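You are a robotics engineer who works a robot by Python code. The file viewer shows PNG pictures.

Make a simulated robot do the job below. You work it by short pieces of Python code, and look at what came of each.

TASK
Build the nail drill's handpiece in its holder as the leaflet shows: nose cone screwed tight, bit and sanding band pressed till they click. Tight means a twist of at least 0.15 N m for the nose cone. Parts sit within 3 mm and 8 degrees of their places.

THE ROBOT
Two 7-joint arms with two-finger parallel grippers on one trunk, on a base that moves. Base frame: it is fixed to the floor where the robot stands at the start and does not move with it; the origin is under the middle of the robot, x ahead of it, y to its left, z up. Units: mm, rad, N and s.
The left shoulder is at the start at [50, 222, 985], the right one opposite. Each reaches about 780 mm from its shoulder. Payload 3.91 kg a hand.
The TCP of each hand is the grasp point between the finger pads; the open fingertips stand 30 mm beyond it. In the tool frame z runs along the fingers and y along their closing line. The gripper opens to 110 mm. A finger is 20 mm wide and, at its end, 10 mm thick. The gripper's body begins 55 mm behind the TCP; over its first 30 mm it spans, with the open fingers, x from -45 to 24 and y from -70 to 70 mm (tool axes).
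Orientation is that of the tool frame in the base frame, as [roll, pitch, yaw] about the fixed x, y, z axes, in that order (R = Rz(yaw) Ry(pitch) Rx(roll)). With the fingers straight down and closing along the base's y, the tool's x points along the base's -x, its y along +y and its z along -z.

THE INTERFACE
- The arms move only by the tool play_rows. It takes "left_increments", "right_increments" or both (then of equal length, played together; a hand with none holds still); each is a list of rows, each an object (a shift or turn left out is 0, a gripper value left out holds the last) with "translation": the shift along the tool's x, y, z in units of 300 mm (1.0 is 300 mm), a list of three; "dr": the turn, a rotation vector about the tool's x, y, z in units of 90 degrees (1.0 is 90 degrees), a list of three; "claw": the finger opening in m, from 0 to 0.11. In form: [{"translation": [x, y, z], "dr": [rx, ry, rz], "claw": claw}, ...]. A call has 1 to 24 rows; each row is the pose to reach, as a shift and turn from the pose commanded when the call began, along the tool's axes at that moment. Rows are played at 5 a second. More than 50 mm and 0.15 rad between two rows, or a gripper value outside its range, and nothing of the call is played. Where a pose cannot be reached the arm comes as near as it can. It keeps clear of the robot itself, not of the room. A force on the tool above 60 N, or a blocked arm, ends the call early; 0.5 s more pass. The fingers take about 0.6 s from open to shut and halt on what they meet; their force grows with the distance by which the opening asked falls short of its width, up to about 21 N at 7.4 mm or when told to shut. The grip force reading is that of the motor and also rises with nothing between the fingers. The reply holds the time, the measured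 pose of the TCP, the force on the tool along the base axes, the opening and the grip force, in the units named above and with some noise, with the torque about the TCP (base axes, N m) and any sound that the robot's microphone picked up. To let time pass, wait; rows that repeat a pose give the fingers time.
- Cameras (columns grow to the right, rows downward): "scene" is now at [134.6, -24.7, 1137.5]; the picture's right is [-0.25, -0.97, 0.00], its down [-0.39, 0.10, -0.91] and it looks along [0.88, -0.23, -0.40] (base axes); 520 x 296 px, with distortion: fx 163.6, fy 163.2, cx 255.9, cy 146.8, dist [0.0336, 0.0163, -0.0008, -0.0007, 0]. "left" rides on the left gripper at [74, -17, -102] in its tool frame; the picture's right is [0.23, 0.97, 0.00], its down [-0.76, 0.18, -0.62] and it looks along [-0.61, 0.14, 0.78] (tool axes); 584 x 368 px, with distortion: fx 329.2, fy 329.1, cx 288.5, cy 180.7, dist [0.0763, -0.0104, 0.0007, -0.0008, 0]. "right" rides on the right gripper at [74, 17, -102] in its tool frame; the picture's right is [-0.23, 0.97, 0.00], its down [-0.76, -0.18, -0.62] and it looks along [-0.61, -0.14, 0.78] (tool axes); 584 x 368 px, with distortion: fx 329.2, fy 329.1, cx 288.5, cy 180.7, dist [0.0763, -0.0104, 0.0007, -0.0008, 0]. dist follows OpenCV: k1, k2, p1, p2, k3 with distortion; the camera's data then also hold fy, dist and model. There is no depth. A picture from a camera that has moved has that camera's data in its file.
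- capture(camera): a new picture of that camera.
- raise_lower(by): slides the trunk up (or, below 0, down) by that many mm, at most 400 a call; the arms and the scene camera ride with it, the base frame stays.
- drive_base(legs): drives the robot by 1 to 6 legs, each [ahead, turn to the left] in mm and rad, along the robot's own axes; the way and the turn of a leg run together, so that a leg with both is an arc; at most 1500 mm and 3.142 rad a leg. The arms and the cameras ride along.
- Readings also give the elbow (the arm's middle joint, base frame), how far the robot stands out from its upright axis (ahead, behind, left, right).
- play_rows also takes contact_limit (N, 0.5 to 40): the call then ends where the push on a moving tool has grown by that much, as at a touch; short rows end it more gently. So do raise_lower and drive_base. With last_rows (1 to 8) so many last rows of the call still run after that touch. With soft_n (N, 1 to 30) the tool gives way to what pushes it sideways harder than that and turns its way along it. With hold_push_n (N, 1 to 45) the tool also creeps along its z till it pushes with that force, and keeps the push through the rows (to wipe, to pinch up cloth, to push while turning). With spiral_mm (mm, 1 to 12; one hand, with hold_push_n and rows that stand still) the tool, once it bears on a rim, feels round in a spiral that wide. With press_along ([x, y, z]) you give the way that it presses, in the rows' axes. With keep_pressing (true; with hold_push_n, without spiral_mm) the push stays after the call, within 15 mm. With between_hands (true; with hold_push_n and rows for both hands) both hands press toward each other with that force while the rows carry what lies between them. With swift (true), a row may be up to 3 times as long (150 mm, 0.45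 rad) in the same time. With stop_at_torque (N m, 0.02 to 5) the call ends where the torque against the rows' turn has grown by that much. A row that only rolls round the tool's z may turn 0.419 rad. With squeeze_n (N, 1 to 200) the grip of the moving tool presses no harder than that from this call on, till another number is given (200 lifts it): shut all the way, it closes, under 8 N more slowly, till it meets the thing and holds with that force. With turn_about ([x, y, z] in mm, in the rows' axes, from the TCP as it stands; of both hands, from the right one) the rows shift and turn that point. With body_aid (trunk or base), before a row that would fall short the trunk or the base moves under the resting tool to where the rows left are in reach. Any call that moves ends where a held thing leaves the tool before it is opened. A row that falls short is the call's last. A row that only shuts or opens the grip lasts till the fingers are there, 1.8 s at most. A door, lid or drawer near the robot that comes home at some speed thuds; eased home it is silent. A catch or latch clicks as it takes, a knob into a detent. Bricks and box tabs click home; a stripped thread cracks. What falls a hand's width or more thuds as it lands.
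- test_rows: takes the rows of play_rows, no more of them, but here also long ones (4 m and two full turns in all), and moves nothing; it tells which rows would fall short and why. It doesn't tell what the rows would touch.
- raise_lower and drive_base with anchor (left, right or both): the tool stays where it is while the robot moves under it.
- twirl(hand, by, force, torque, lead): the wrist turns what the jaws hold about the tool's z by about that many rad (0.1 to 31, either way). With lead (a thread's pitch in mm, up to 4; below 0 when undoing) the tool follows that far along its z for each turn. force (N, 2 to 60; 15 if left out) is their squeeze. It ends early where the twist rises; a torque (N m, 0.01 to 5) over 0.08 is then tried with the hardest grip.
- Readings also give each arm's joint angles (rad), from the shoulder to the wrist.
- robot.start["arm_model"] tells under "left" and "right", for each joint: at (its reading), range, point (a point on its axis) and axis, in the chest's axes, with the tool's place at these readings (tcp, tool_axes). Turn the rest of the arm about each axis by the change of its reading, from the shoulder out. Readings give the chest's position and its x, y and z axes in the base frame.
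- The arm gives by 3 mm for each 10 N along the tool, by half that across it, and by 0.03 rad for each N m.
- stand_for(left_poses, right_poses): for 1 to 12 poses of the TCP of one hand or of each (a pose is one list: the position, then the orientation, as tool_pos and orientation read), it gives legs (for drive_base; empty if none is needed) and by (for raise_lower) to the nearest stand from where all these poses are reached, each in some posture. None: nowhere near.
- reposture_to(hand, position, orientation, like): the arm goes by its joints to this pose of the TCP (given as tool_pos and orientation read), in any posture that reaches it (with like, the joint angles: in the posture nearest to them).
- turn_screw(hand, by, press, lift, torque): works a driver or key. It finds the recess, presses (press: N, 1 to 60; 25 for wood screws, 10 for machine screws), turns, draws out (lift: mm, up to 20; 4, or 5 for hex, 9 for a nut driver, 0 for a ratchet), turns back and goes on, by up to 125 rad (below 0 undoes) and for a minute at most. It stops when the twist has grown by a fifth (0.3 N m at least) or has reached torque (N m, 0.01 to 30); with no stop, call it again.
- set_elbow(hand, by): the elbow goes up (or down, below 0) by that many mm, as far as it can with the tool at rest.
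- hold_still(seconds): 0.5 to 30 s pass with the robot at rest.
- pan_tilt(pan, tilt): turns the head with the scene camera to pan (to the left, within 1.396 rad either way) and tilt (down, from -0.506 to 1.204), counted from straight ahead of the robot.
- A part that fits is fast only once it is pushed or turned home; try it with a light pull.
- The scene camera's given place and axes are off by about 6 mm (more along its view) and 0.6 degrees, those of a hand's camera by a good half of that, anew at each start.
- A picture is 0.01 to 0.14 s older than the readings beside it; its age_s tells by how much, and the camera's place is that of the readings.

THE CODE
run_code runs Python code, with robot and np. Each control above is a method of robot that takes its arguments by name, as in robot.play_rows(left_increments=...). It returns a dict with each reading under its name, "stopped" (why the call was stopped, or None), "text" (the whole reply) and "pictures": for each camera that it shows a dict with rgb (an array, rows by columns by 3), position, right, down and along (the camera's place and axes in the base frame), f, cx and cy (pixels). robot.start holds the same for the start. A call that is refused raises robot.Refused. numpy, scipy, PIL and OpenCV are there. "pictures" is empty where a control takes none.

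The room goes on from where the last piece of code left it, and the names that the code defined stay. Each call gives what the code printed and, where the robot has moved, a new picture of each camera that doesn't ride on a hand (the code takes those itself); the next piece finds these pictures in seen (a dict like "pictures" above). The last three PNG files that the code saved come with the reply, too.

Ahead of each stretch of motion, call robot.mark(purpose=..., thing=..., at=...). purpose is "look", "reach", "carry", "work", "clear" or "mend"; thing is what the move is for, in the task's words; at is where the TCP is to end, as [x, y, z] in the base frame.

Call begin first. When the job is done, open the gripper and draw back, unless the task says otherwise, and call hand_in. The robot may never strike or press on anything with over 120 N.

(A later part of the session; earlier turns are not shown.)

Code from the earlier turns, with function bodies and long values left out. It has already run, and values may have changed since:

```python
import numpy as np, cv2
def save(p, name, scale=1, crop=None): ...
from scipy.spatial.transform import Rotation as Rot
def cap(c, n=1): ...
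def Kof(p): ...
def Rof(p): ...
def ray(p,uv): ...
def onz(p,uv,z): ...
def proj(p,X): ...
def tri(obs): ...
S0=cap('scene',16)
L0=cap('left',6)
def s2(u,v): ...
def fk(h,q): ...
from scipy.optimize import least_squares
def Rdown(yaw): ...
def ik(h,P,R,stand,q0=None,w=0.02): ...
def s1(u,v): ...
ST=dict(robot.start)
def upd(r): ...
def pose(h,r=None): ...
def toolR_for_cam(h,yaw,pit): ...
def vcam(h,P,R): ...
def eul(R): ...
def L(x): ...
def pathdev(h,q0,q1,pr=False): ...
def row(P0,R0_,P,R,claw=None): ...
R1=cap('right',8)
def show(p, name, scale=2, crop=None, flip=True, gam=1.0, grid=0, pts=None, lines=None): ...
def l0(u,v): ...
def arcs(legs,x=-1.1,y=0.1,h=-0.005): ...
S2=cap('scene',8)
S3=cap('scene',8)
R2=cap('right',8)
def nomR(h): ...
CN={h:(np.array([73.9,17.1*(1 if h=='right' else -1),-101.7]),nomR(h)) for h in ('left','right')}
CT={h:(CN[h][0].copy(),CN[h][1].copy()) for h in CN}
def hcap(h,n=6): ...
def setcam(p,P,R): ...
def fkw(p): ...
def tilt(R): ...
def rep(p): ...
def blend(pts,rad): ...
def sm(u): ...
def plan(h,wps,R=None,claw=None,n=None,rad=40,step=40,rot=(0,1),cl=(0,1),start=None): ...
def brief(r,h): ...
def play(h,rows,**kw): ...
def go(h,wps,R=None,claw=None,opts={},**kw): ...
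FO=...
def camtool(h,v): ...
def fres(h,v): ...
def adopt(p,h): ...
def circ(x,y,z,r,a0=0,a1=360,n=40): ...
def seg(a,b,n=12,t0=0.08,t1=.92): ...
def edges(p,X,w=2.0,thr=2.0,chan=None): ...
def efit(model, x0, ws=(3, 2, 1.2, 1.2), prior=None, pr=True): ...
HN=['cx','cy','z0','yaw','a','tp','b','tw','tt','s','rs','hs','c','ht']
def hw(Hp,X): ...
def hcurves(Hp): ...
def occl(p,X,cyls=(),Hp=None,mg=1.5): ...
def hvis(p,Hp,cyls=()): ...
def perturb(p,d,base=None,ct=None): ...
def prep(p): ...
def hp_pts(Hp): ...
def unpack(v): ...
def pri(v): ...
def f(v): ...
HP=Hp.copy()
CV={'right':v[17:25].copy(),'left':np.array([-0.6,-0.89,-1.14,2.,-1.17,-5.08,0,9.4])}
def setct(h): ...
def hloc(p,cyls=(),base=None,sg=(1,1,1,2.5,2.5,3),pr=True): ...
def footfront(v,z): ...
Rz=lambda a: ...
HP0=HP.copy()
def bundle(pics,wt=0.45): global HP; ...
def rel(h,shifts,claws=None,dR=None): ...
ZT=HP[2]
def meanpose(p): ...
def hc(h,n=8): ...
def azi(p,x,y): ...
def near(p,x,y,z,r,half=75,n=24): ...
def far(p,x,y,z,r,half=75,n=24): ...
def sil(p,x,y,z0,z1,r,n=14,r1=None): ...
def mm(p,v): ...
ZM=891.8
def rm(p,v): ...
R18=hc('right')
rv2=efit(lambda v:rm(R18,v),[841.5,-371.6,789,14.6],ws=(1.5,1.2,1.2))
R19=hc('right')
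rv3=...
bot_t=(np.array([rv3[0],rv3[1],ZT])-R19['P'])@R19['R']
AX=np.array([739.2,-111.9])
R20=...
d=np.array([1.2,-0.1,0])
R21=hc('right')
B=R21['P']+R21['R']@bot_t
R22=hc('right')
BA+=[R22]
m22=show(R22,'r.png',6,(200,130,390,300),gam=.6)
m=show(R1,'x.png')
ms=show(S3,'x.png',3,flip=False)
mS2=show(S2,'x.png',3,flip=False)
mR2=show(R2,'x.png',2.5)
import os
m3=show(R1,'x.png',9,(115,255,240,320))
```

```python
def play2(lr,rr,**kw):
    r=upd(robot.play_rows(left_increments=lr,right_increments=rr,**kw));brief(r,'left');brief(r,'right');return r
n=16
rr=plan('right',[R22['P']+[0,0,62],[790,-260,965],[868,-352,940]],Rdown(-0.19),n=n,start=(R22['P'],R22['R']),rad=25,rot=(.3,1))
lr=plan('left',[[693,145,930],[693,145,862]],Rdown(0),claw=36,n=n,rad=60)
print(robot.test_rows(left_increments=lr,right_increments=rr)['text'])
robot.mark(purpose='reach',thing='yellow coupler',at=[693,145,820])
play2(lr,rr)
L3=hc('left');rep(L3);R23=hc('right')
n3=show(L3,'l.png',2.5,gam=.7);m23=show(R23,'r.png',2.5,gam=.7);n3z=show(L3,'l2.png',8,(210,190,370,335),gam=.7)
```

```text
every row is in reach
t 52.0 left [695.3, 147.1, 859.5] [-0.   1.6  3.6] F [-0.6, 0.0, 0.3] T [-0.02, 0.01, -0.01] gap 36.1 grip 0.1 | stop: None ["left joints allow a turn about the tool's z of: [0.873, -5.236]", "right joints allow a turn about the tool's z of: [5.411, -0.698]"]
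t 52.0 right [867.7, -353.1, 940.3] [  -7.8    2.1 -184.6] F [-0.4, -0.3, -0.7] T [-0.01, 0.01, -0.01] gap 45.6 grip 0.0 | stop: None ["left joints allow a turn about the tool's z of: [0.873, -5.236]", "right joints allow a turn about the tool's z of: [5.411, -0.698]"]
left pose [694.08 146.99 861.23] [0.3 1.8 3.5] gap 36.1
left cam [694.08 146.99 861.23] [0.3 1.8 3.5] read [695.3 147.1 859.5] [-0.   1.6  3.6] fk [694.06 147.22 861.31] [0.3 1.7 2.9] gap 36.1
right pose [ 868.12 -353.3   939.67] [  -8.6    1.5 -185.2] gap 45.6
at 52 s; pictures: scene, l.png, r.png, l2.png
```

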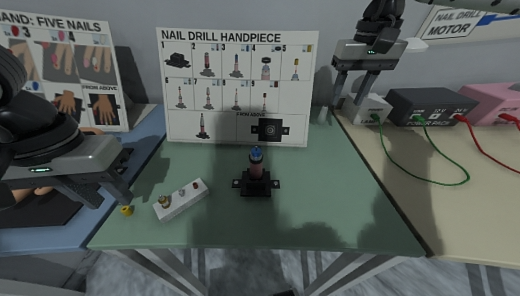

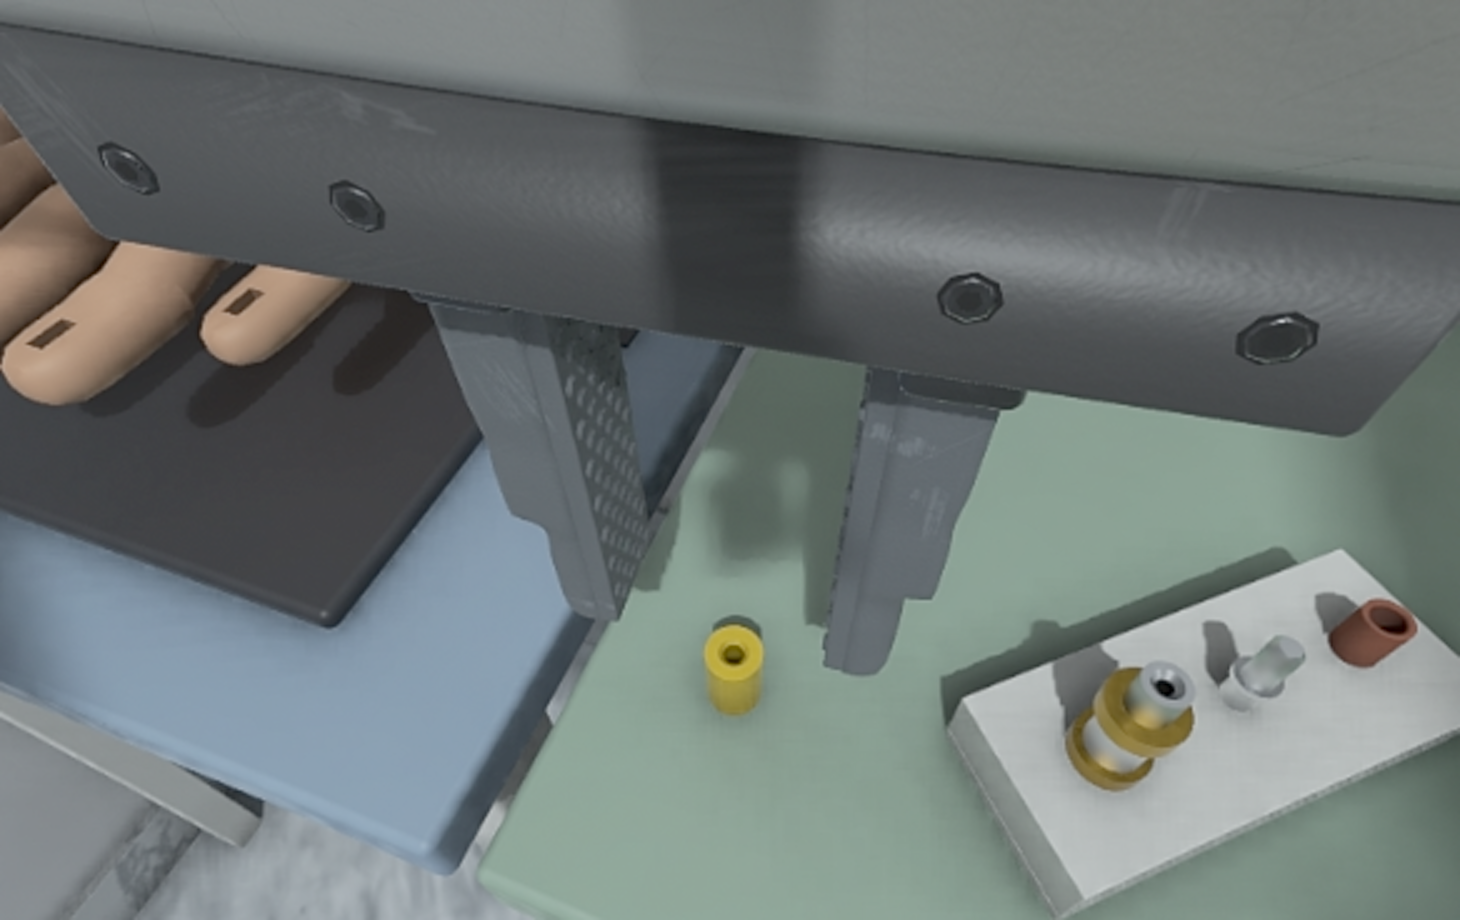

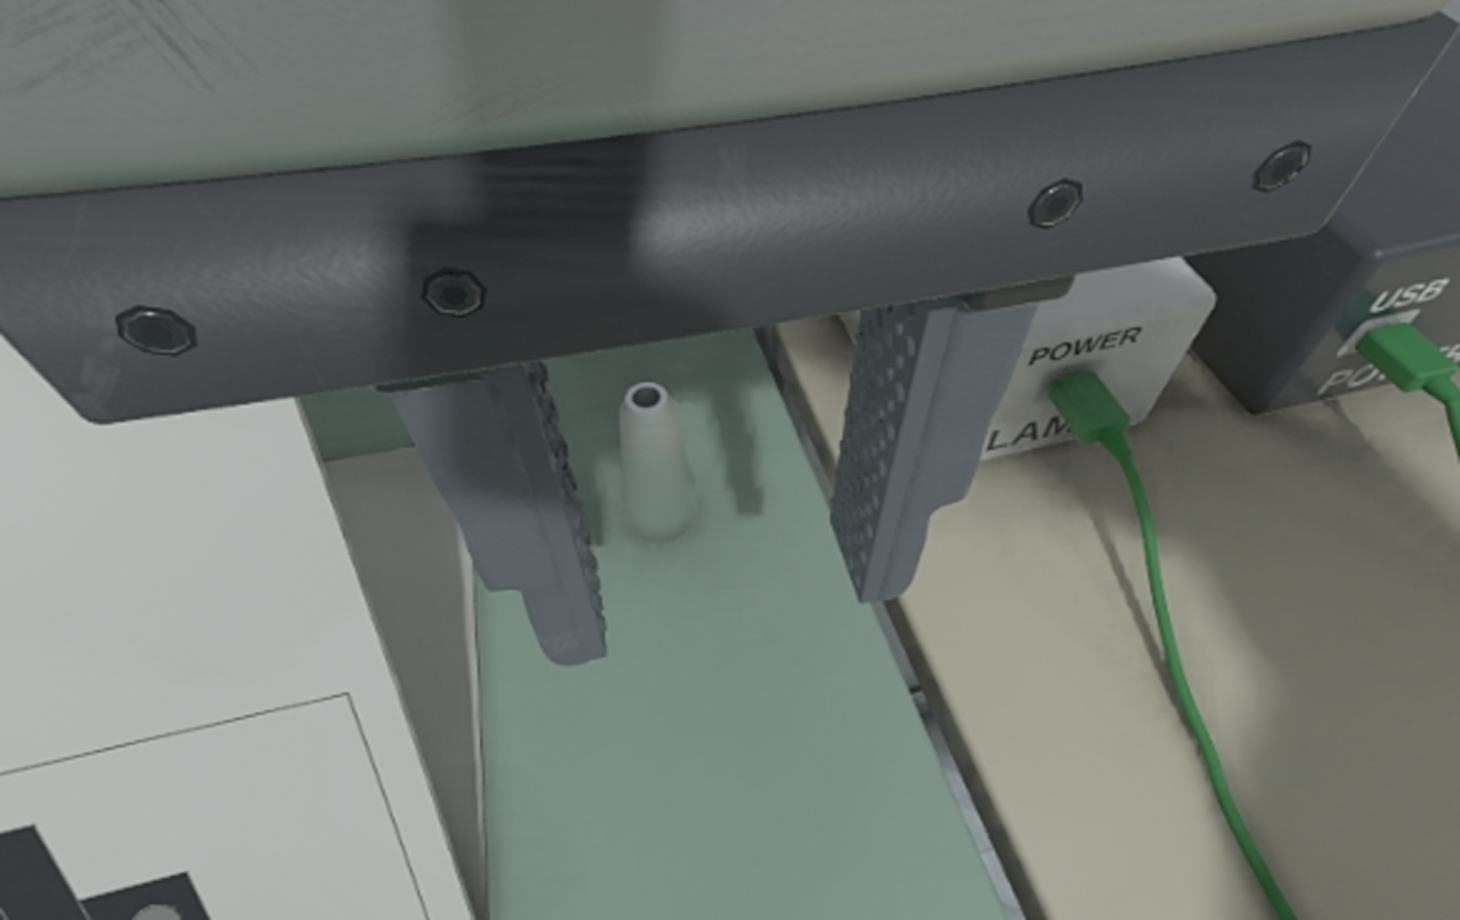

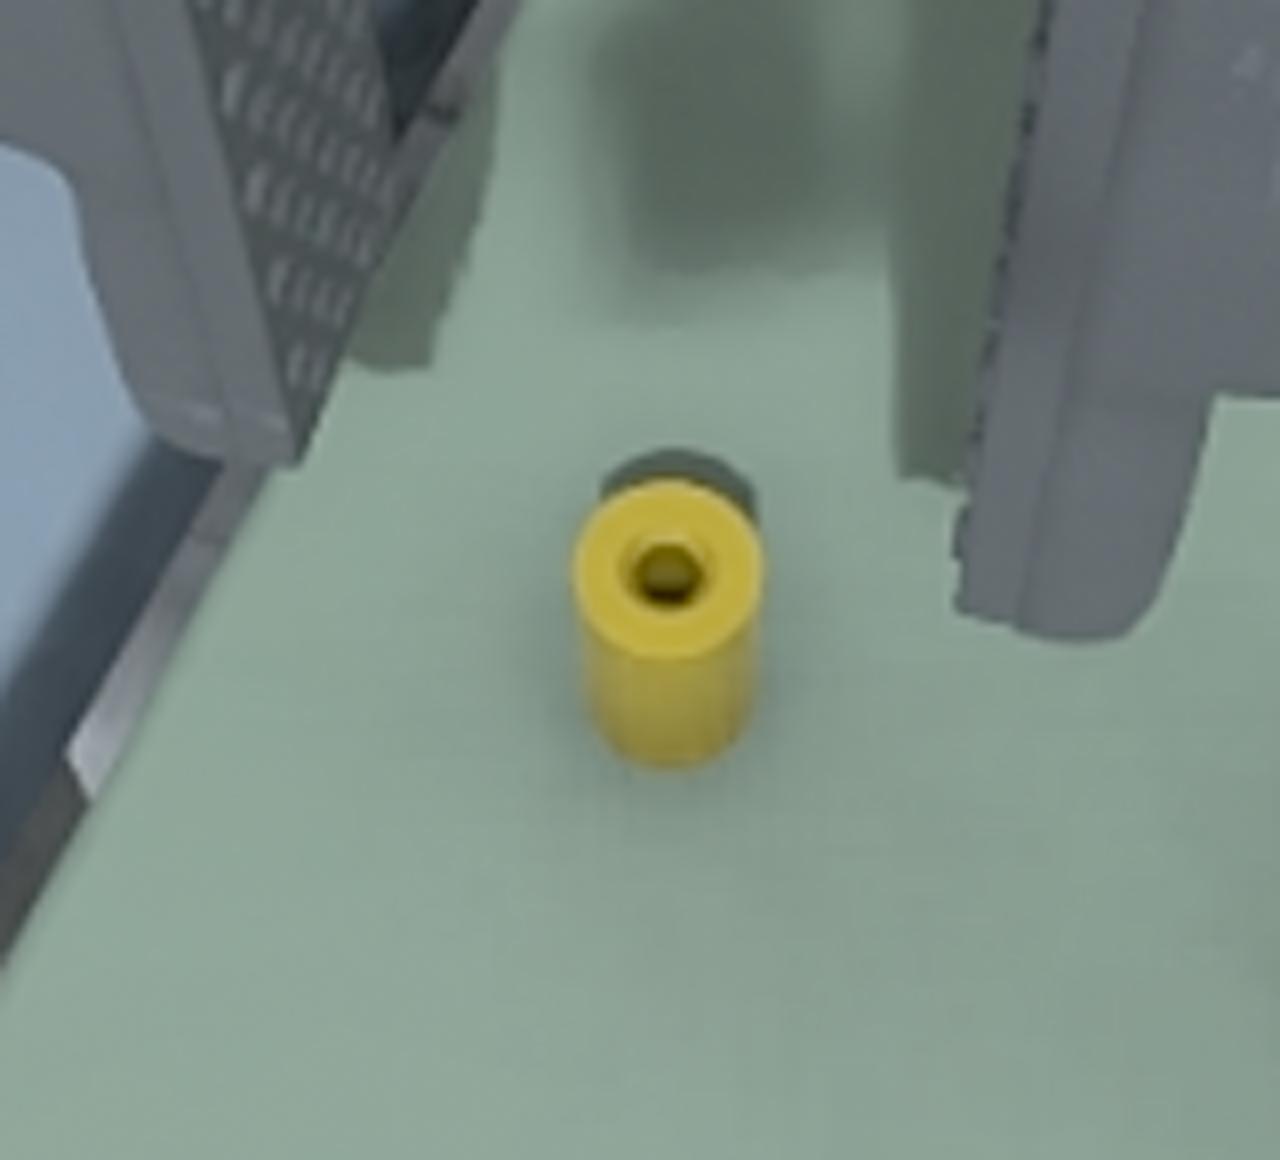

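```python
FO['left']+=[(36.1,1,1,n3z(302,468)),(36.1,1,-1,n3z(402,200)),(36.1,-1,1,n3z(957,612))]
def toolpic(p):
    q=dict(p);q['position']=CT[p['h']][0];q['right'],q['down'],q['along']=CT[p['h']][1].T;return q
SO={}
for h,p,mp,uvs in [('right',R23,m23,[(156,331),(454,292),(1055,203),(1282,166)]),('left',L3,n3,[(129,168),(357,206),(970,298),(1277,338)])]:
    q=toolpic(p);SO[h]=[mp(*u) for u in uvs]
    for u in SO[h]:
        o,d=ray(q,u);print(h,o+d*(22-o[0])/d[0])
def jres(vr,vl,sp):
    X=[[sp[0],y,sp[3]] for y in (sp[2],sp[1],-sp[1],-sp[2])]
    return np.concatenate([fres('right',vr),fres('left',vl)[:-2],[(vr[6]-vl[6])/.1,(vr[7]-vl[7])/.05]]+[((proj(camtool(h,v),X)-SO[h])/.3).ravel() for h,v in (('right',vr),('left',vl))])
SP=np.array([22,22,46,-70.])
def bundle(pics,wt=0.45):
    global HP,SP
    hs=['right','left'];n=len(pics);d0=[];K=34
    for p in pics:
        prep(p);P,R=meanpose(p);d0.append(np.r_[p['P']-P,Rot.from_matrix(p['R']@R.T).as_rotvec()*1000])
    v=np.r_[HP,CV['right'],CV['left'],SP,np.concatenate(d0)];sig=np.concatenate([p.get('sg',[.5,.5,.5,1.5,1.5,1.5]) for p in pics]);bases=[meanpose(p) for p in pics]
    def cts(v): return {h:(CN[h][0]+v[14+8*k:17+8*k],Rot.from_rotvec(v[17+8*k:20+8*k]/1000).as_matrix()@CN[h][1]) for k,h in enumerate(hs)}
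    def un(v):
        ct=cts(v);return v[:14],[perturb(p,v[K+6*i:K+6+6*i],bases[i],ct[p['h']]) for i,p in enumerate(pics)]
    Hp,ps=un(v);vis=[hvis(q,Hp,q['cyls']) for q in ps];C0=hcurves(Hp)
    vis=[[(i,ok) for i,ok in vi if C0[i][0]!='screw' or ok.all()] for vi in vis]
    for w in (2,1.2):
        Hp,ps=un(v);C=hcurves(Hp);E=[]
        for q,vi in zip(ps,vis):
            e=[edges(q,hw(Hp,C[i][1])[ok],w) for i,ok in vi];E.append([np.concatenate([x[k] for x in e]) for k in range(3)])
        def f(v):
            Hp,ps=un(v);C=hcurves(Hp);o=[]
            for q,vi,e in zip(ps,vis,E):
                X=hw(Hp,np.concatenate([C[i][1][ok] for i,ok in vi]));r_=((proj(q,X)-e[0])*e[1]).sum(1)[e[2]]
                o.append(r_/np.sqrt(1+abs(r_)/.3)/wt)
            return np.concatenate(o+[jres(v[14:22],v[22:30],v[30:34]),v[K:]/sig,(v[:14]-HP0)/np.r_[[50]*8,.5,50,.5,1,50,50]])
        s=least_squares(f,v,max_nfev=6);v=s.x
    sd=np.sqrt(np.diag(np.linalg.inv(s.jac.T@s.jac)))
    HP=v[:14].copy();CV['right']=v[14:22].copy();CV['left']=v[22:30].copy();SP=v[30:34].copy();setct('right');setct('left')
    for p,q in zip(pics,un(v)[1]): setcam(p,q['P'],q['R'])
    print(dict(zip(HN,np.round(HP,2).tolist())));print('sd',sd[:4],sd[14:20],sd[22:28]);print(CV,SP);print(v[K:].reshape(-1,6))
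    print('jres',jres(CV['right'],CV['left'],SP))
import time;t0=time.time()
bundle(BA);print(time.time()-t0)
```

```text
right [ 22.    47.08 -62.56]
right [ 22.    25.6  -62.67]
right [ 22.   -26.24 -62.78]
right [ 22.   -47.57 -62.78]
left [ 22.    46.77 -61.83]
left [ 22.    26.3  -61.91]
left [ 22.   -23.85 -62.18]
left [ 22.   -44.54 -62.31]
{'cx': 740.04, 'cy': -112.04, 'z0': 779.79, 'yaw': -128.08, 'a': 34.44, 'tp': 8.17, 'b': 57.0, 'tw': 11.97, 'tt': 1.35, 's': 47.21, 'rs': 4.74, 'hs': 4.82, 'c': 21.07, 'ht': 33.26}
sd [0.44 0.2  0.81 1.17] [0.31 0.15 0.34 0.69 1.74 1.02] [0.32 0.21 0.34 1.   1.96 1.21]
{'right': array([ 3.38, -2.47, -4.67, -5.37,  8.1 , -3.96,  0.82,  9.55]), 'left': array([ 0.76, -2.63, -2.76, -6.19, -3.94, -8.65,  0.81,  9.54])} [ 23.39  25.04  45.67 -64.04]
[[-0.15 -0.1   0.07 -0.14  0.44  0.5 ]
 [ 0.01  0.26  0.    0.37  0.02  0.43]
 [ 0.37  0.19  0.24  0.29 -0.5   0.4 ]
 [ 0.06 -0.29 -0.15 -0.25  0.13  0.18]
 [ 0.07  0.08  0.16 -0.18  0.19 -0.49]
 [-0.13  0.07 -0.3   0.07  0.17 -0.08]
 [-0.    0.1  -0.3   0.12  0.01 -0.29]
 [-0.03 -0.09  0.29 -0.24 -0.28  0.43]
 [-0.   -0.2   0.27 -0.47  0.13 -0.2 ]
 [-0.37  0.15 -0.06 -0.16  0.53  0.02]
 [ 0.04 -0.26 -0.16 -0.06 -0.09 -0.48]]
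jres [ 0.04 -1.15 -0.17 -2.82 -0.33 -0.1  -0.5  -0.28  1.75  1.54  0.46 -0.19 -0.18  0.75  0.61 -0.58  1.6  -0.41 -1.39  0.08 -0.19  0.65  0.01 -0.13
 -0.1   2.37  1.13 -0.82 -1.56 -1.07  1.62 -0.79  1.65 -0.3  -0.61 -1.1  -0.26 -0.21  0.02  0.45 -0.25 -0.12  1.01 -0.02  0.78  1.28  0.62  0.17
  0.25 -0.88 -0.92 -1.24 -0.79 -1.73  0.17  0.28 -0.76  0.74  0.68 -0.34  0.04 -0.45 -0.5   0.14  0.13 -0.19 -0.41  0.06  0.27  0.15 -0.38 -0.15]
3.49898099899292
at 52 s; pictures: none, as the robot has not moved
```

```python
ZT=HP[2];ZH=ZT+102;ZM=ZT+111.6
setcam(L3,*meanpose(L3));setcam(R23,*meanpose(R23))
def cm(p,v,s=True): return [(p,c) for c in (sil(p,v[0],v[1],ZT+2,v[2],v[3]) if s else [])+[near(p,v[0],v[1],ZT+.3,v[3]),circ(v[0],v[1],v[2],v[3]) if s else far(p,*v,half=55)]+([] if s else [near(p,*v,half=55)])]
x0=onz(L3,n3z(668,568),800)
cv_=efit(lambda v:cm(L3,v),[x0[0],x0[1],800,6.3])
go('left',[[cv_[0],cv_[1],842],[cv_[0],cv_[1],ZT+36]],Rdown(0),claw=26,start=(L3['P'],L3['R']),step=15)
L4=hc('left');cv2_=efit(lambda v:cm(L4,v),cv_)
n4=show(L4,'l.png',8,(210,170,370,315),gam=.7,lines=[c[1] for c in cm(L4,cv2_)]);n4f=show(L4,'l2.png',6,(370,150,584,330),gam=.8)
print('top in tool',(cv2_[:3]-L4['P'])@L4['R'])
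```

```text
fit [698.66 148.15 799.24   6.4 ] n 88 med 0.191
t 53.5 left [698.1, 147.2, 816.2] [-2.   0.6 -7.6] F [-0.8, 0.1, 0.3] T [0.0, -0.01, -0.01] gap 24.6 grip 0.1 | stop: None ["left joints allow a turn about the tool's z of: [0.873, -5.061]"]
left pose [698.36 146.86 815.95] [-1.9  1.  -6. ] gap 24.6
fit [698.32 148.43 799.16   6.37] n 89 med 0.2
top in tool [ 0.02  1.55 16.79]
at 54 s; pictures: scene, l.png, l2.png
```

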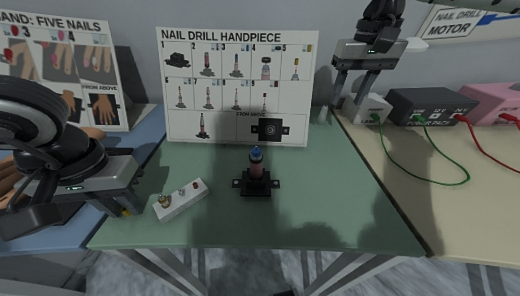

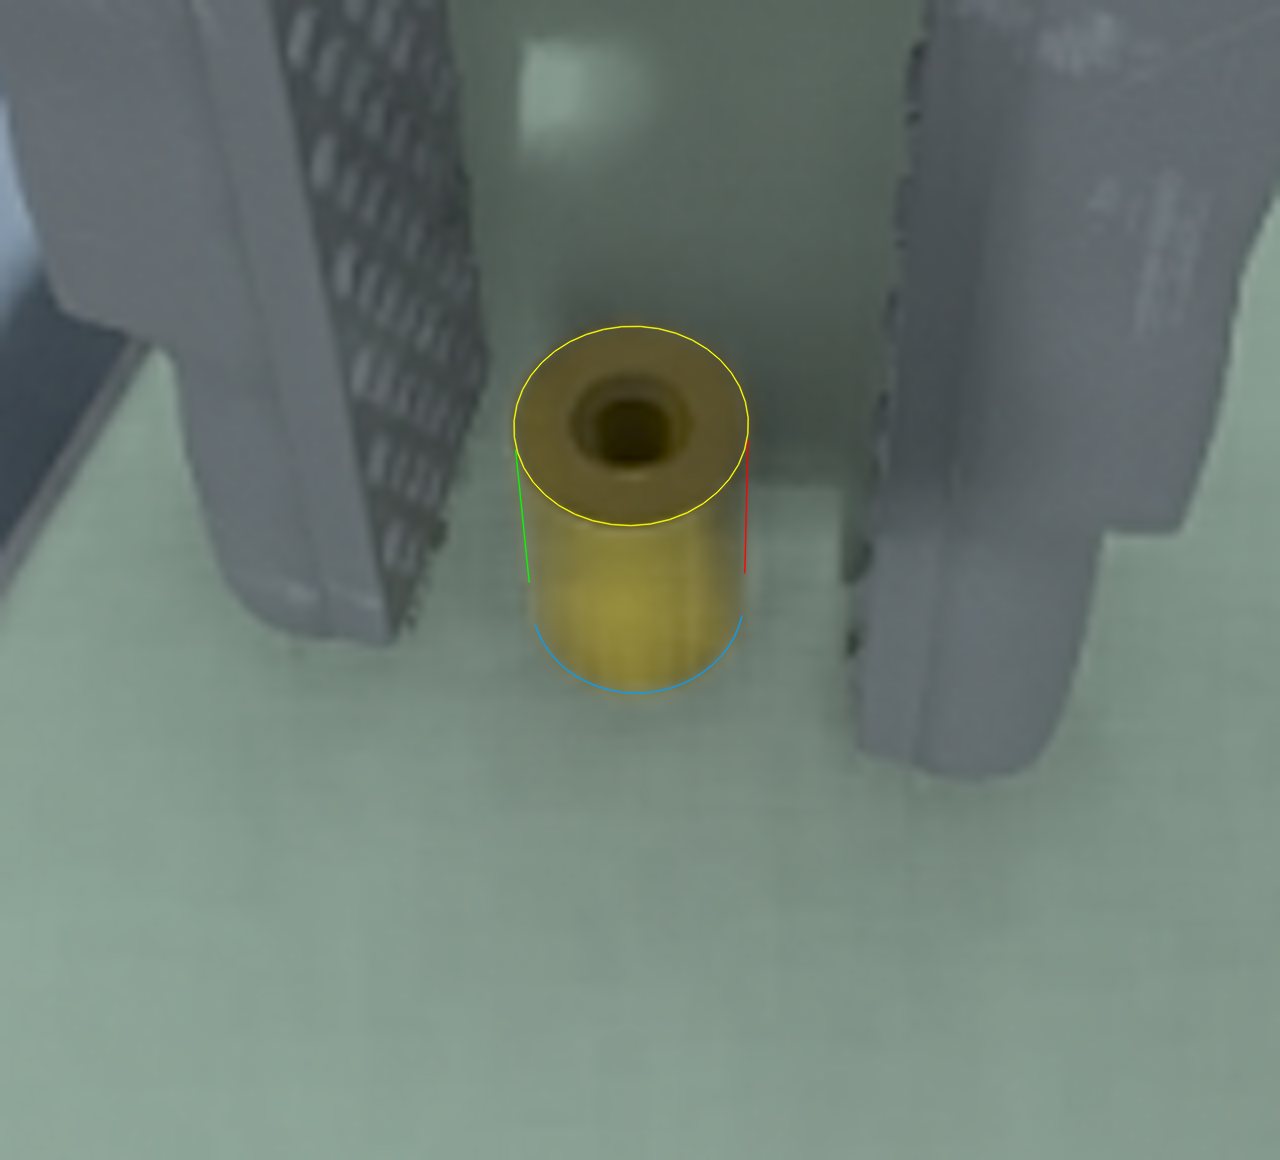

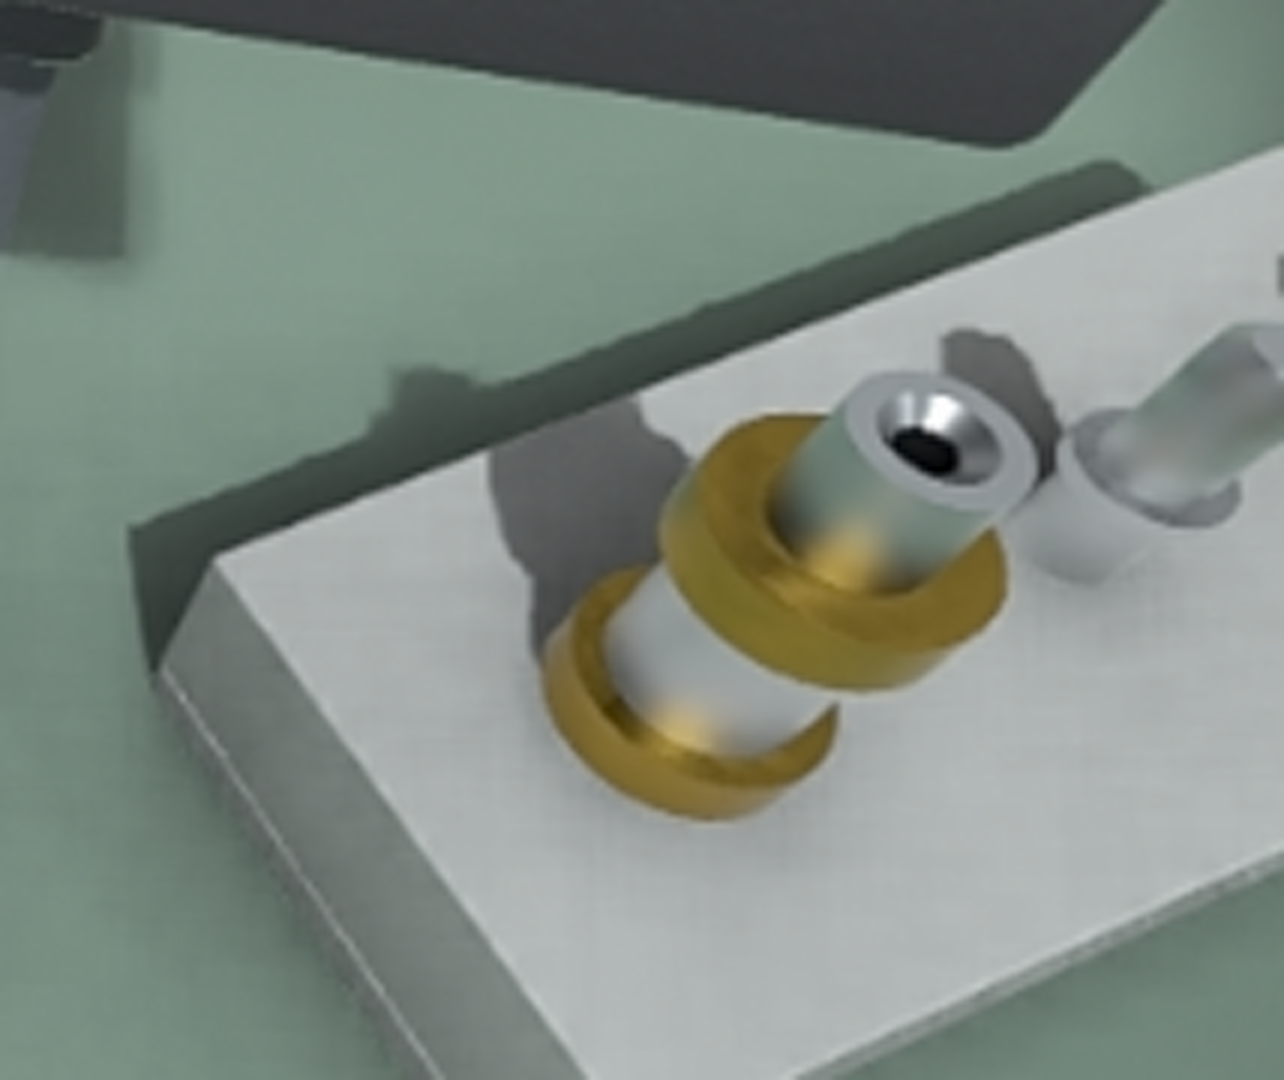

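```python
play('left',rel('left',[[0,1.3,0],[0,1.3,0]],[21,0]))
L5=hc('left');cv3=efit(lambda v:cm(L5,v,False),cv2_,ws=(2,1.2,1.2),prior=lambda v:(v[3]-cv2_[3])*30)
bot_t=(np.array([cv3[0],cv3[1],ZT])-L5['P'])@L5['R'];top_t=(cv3[:3]-L5['P'])@L5['R'];print(bot_t,top_t)
a=efit(lambda v:[(p,f_(p,v[0],v[1],v[2],v[3],half=60)) for p,f_ in ((R22,far),(R22,near))],[739,-111.9,ZM-.5,9.3],prior=lambda v:(v[2]-ZM+.5)*5)
AX=a[:2].copy();print('shaft top',[onz(R22,m22(538,383),z) for z in (900,901,902)])
if 10<ST['left_finger_gap']<14:
    Pt=np.r_[AX,907]-Rdown(0)@bot_t
    robot.mark(purpose='carry',thing='yellow coupler',at=L(Pt-[0,0,15]))
    go('left',[L5['P']+[0,0,100],[728,-50,Pt[2]+22],Pt+[0,0,22],Pt],Rdown(0),start=(L5['P'],L5['R']),rad=45,step=32)
    L6=hc('left');ln=hloc(L6,[(AX[0],AX[1],800,892,16),(AX[0],AX[1],890,930,8)]);print(L6['P'],tilt(L6['R']))
    B=L6['P']+L6['R']@bot_t;T_=L6['P']+L6['R']@top_t;print('bottom',B)
    n6=show(L6,'l.png',6,(180,170,410,368),gam=.7,lines=[near(L6,*B,6.4),circ(*T_,6.4),circ(*AX,ZM,9.4)]+ln)
```

```text
t 54.2 left [698.8, 147.0, 816.2] [-2.   0.6 -7.6] F [0.4, -0.6, 0.0] T [-0.01, 0.02, 0.0] gap 11.8 grip 20.4 | stop: None ["left joints allow a turn about the tool's z of: [0.873, -5.061]"]
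left pose [698.59 147.64 816.07] [-2.5  1.  -6.6] gap 11.8
fit [698.7  147.69 799.29   6.38] n 64 med 0.174
[-0.19  0.02 36.28] [-0.14  0.04 16.79]
fit [ 739.04 -112.02  890.89    9.25] n 44 med 0.29
shaft top [array([ 739.36, -112.01,  900.  ]), array([ 738.62, -111.87,  901.  ]), array([ 737.89, -111.73,  902.  ])]
t 58.2 left [739.0, -112.6, 943.1] [ 4.  -2.6  3.6] F [0.9, 0.4, 0.5] T [0.06, 0.03, 0.02] gap 11.8 grip 20.9 | stop: None ["left joints allow a turn about the tool's z of: [1.222, -4.189]"]
left pose [ 738.51 -111.98  943.32] [ 3.2 -2.9  4. ] gap 11.8
fit [ 0.57  0.85  0.29 -2.78 -0.34  0.69] n 221 med 0.167
[ 739.08 -111.13  943.61] [ 3.6 -5.7  4.7]
bottom [ 739.41 -111.32  907.33]
at 58 s; pictures: scene, l.png
```

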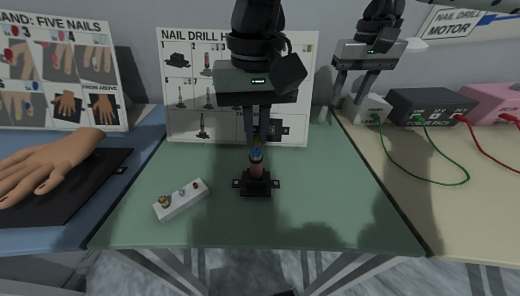

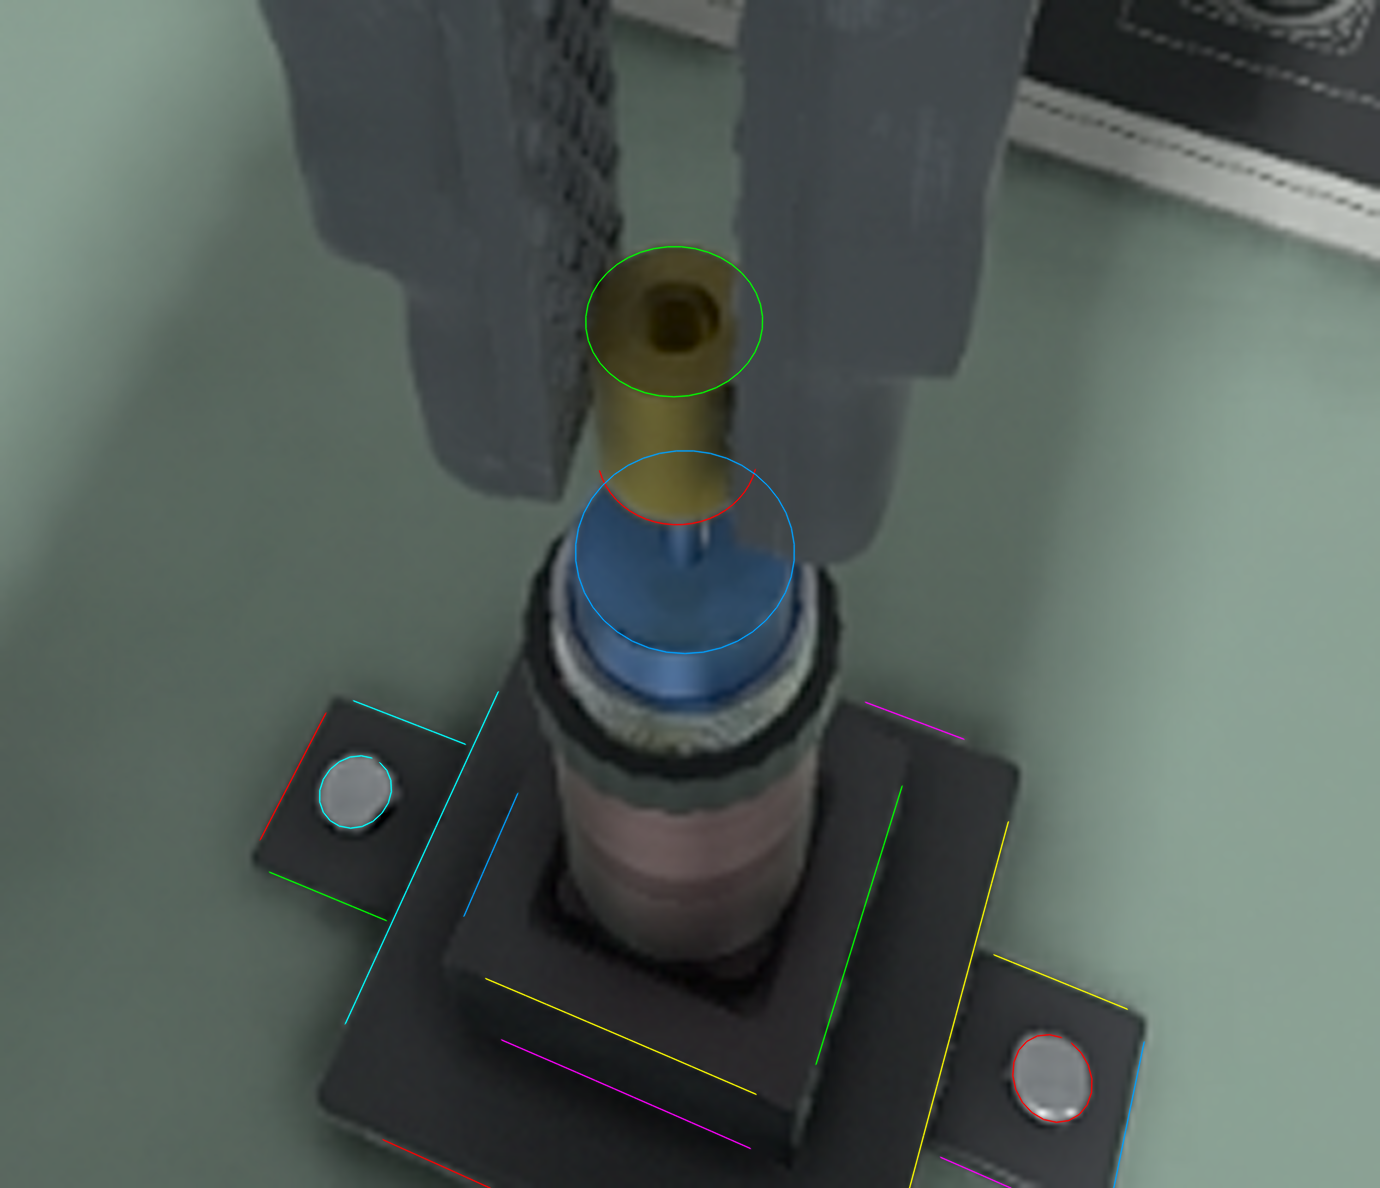

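```python
a=efit(lambda v:[(L6,near(L6,v[0],v[1],ZM-.5,9.3,half=85))],AX);d=np.r_[(a+AX)/2-B[:2],0];print(d)
r=play('left',rel('left',[d+[0,0,-z] for z in (2,4,6,8,11,14,16,18,20,22)]),contact_limit=3)
L7=hc('left');ln=hloc(L7,[(AX[0],AX[1],800,892,16),(AX[0],AX[1],890,930,8)]);print(L7['P'],tilt(L7['R']))
B=L7['P']+L7['R']@bot_t;T_=L7['P']+L7['R']@top_t;print('bottom',B)
n7=show(L7,'l.png',8,(210,180,375,330),gam=.7,lines=[near(L7,*B,6.4),circ(*T_,6.4),circ(*AX,ZM,9.4)])
```

```text
fit [ 739.05 -111.66] n 20 med 0.217
[-0.36 -0.52  0.  ]
t 60.8 left [738.3, -111.6, 926.6] [ 2.  -2.6  3.6] F [-0.2, 0.5, 1.8] T [0.02, 0.01, -0.01] gap 11.8 grip 20.5 | stop: stopped in row 10 (left hand): the force on the tool changed by as much as was asked; the commanded pose now lies on the row's line, as far along as the tool got ["left joints allow a turn about the tool's z of: [1.222, -4.363]", "stopped in row 10 (left hand): the force on the tool changed by as much as was asked; the commanded pose now lies on the row's line, as far along as the tool got"]
left pose [ 738.14 -111.36  926.7 ] [ 2.1 -3.6  4.5] gap 11.8
fit [ 0.6   0.8  -0.17 -4.25 -0.69 -0.86] n 227 med 0.199
[ 738.74 -110.56  926.53] [ 2.8 -7.9  3.6]
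bottom [ 739.03 -110.83  890.25]
at 61 s; pictures: scene, l.png
```

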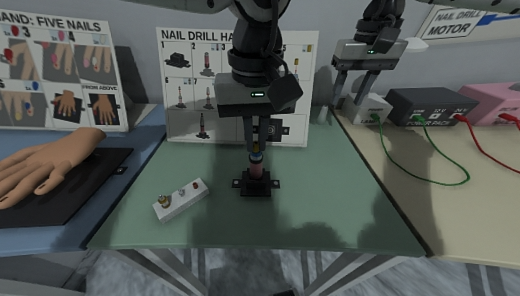

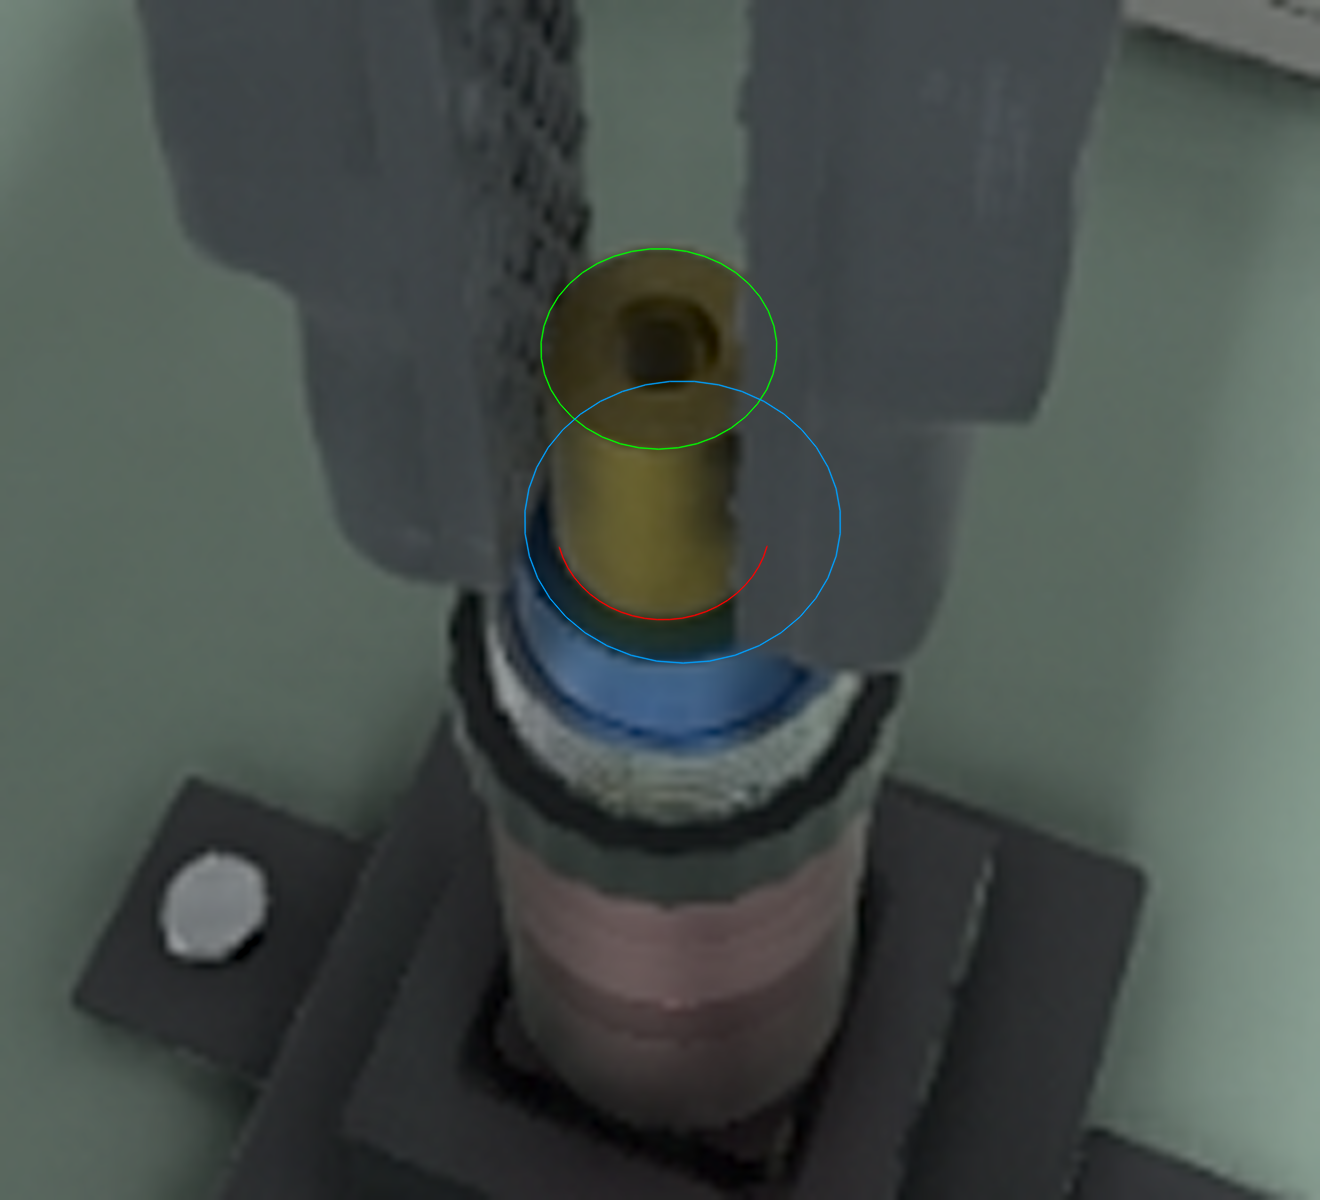

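```python
robot.mark(purpose='clear',thing='yellow coupler',at=L(L7['P']+[0,0,35]))
play('left',rel('left',[[0,0,0]],[30]))
L8=hc('left');ln=hloc(L8,[(AX[0],AX[1],800,892,16),(AX[0],AX[1],890,912,8)]);BA+=[L6,L8];bundle(BA)
ZT=HP[2]
for p in (L3,L4,L5): setcam(p,*meanpose(p))
ZC=ZT+(926.6-816.07)+19.6
ct=efit(lambda v:[(L8,circ(v[0],v[1],ZC,v[2]))],[739,-111,6.4]);print(ZC)
n8=show(L8,'a.png',7,(210,180,375,330),gam=.7,lines=[circ(ct[0],ct[1],ZC,ct[2])])
n3b=show(L3,'b.png',7,(370,210,584,368),gam=.9)
sp,e=tri([(L3,n3(1166,683)),(L4,n4f(940,440)),(R1,m3(533,143)),(S3,ms(482,592))]);print(sp,e)
robot.mark(purpose='reach',thing='spindle',at=L([sp[0],sp[1],832]))
go('left',[L8['P']+[0,0,38],[sp[0]+10,sp[1]-45,960],[sp[0],sp[1],935],[sp[0],sp[1],885]],Rdown(-0.45),start=(L8['P'],L8['R']),rad=22,step=32,rot=(.2,.9))
L9=hc('left');n9=show(L9,'l.png',7,(200,150,400,335),gam=.9)
```

```text
t 61.3 left [738.2, -111.6, 926.6] [ 2.  -2.6  3.6] F [0.0, 0.1, 0.6] T [0.03, 0.02, 0.02] gap 29.9 grip 0.1 | stop: None ["left joints allow a turn about the tool's z of: [1.222, -4.363]"]
left pose [ 737.87 -111.62  926.52] [ 2.1 -3.3  3.9] gap 29.9
fit [ 0.69  1.08  0.06 -4.71 -1.32 -0.48] n 226 med 0.201
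{'cx': 740.03, 'cy': -112.15, 'z0': 779.91, 'yaw': -128.3, 'a': 34.5, 'tp': 7.68, 'b': 56.94, 'tw': 11.96, 'tt': 1.34, 's': 47.16, 'rs': 4.74, 'hs': 4.79, 'c': 21.08, 'ht': 33.13}
sd [0.4  0.17 0.77 0.94] [0.3  0.13 0.34 0.64 1.7  0.86] [0.3  0.17 0.33 0.85 1.81 0.97]
{'right': array([ 3.54, -2.47, -4.51, -5.32,  6.81, -3.76,  0.81,  9.56]), 'left': array([ 0.96, -2.6 , -2.58, -5.95, -5.84, -8.71,  0.79,  9.54])} [ 23.57  25.01  45.61 -64.01]
[[-0.36 -0.16 -0.14 -0.11  0.97  0.07]
 [-0.07  0.24 -0.08  0.55  0.08 -0.04]
 [ 0.25  0.09  0.32  0.25 -0.48  0.35]
 [ 0.03 -0.33 -0.19 -0.32  0.08  0.04]
 [-0.01 -0.01  0.13 -0.26  0.25 -0.37]
 [-0.16 -0.02 -0.33 -0.01  0.14 -0.04]
 [-0.03  0.02 -0.35 -0.08 -0.06 -0.31]
 [-0.17 -0.16  0.28 -0.35 -0.08  0.35]
 [-0.09 -0.28  0.25 -0.59  0.26 -0.22]
 [-0.49  0.07 -0.08 -0.26  0.66  0.02]
 [-0.04 -0.35 -0.13 -0.08 -0.   -0.42]
 [ 0.32  0.37  0.14 -0.38 -0.27  0.31]
 [ 0.49  0.37  0.07 -0.68 -0.75  0.26]]
jres [ 0.23 -1.16 -0.01 -2.78 -0.28  0.02 -0.37 -0.16  1.86  1.57  0.54 -0.1  -0.03  0.84  0.73 -0.51  1.7  -0.33 -1.31  0.13 -0.12  0.7   0.12 -0.06
  0.06  2.46  1.18 -0.82 -1.5  -1.06  1.36 -0.75  1.62 -0.28 -0.48 -1.17 -0.24 -0.32 -0.01  0.22 -0.22 -0.35  1.02 -0.16  0.74  1.12  0.7   0.01
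  0.32 -0.87 -0.86 -1.19 -1.17 -1.74  0.22  0.36 -0.8   0.63  0.59 -0.41 -0.04 -0.43 -0.53  0.18  0.08  0.03 -0.51  0.2   0.2   0.1  -0.37 -0.28]
fit [ 738.72 -111.84    6.45] n 37 med 0.108
910.0354777886472
[694.33  72.03 831.9 ] [np.float64(0.8297328816976264), np.float64(0.2218760693488218), np.float64(1.1207840318084585), np.float64(1.7891012367645907)]
t 64.2 left [694.5, 70.2, 885.3] [   4.7    0.6 -452.6] F [-0.5, 0.6, 0.0] T [0.0, 0.02, -0.03] gap 29.9 grip 0.0 | stop: None ["left joints allow a turn about the tool's z of: [0.698, -5.76]"]
left pose [694.06  69.42 884.53] [   3.2    1.5 -451.6] gap 29.9
at 64 s; pictures: scene, a.png, b.png, l.png
```

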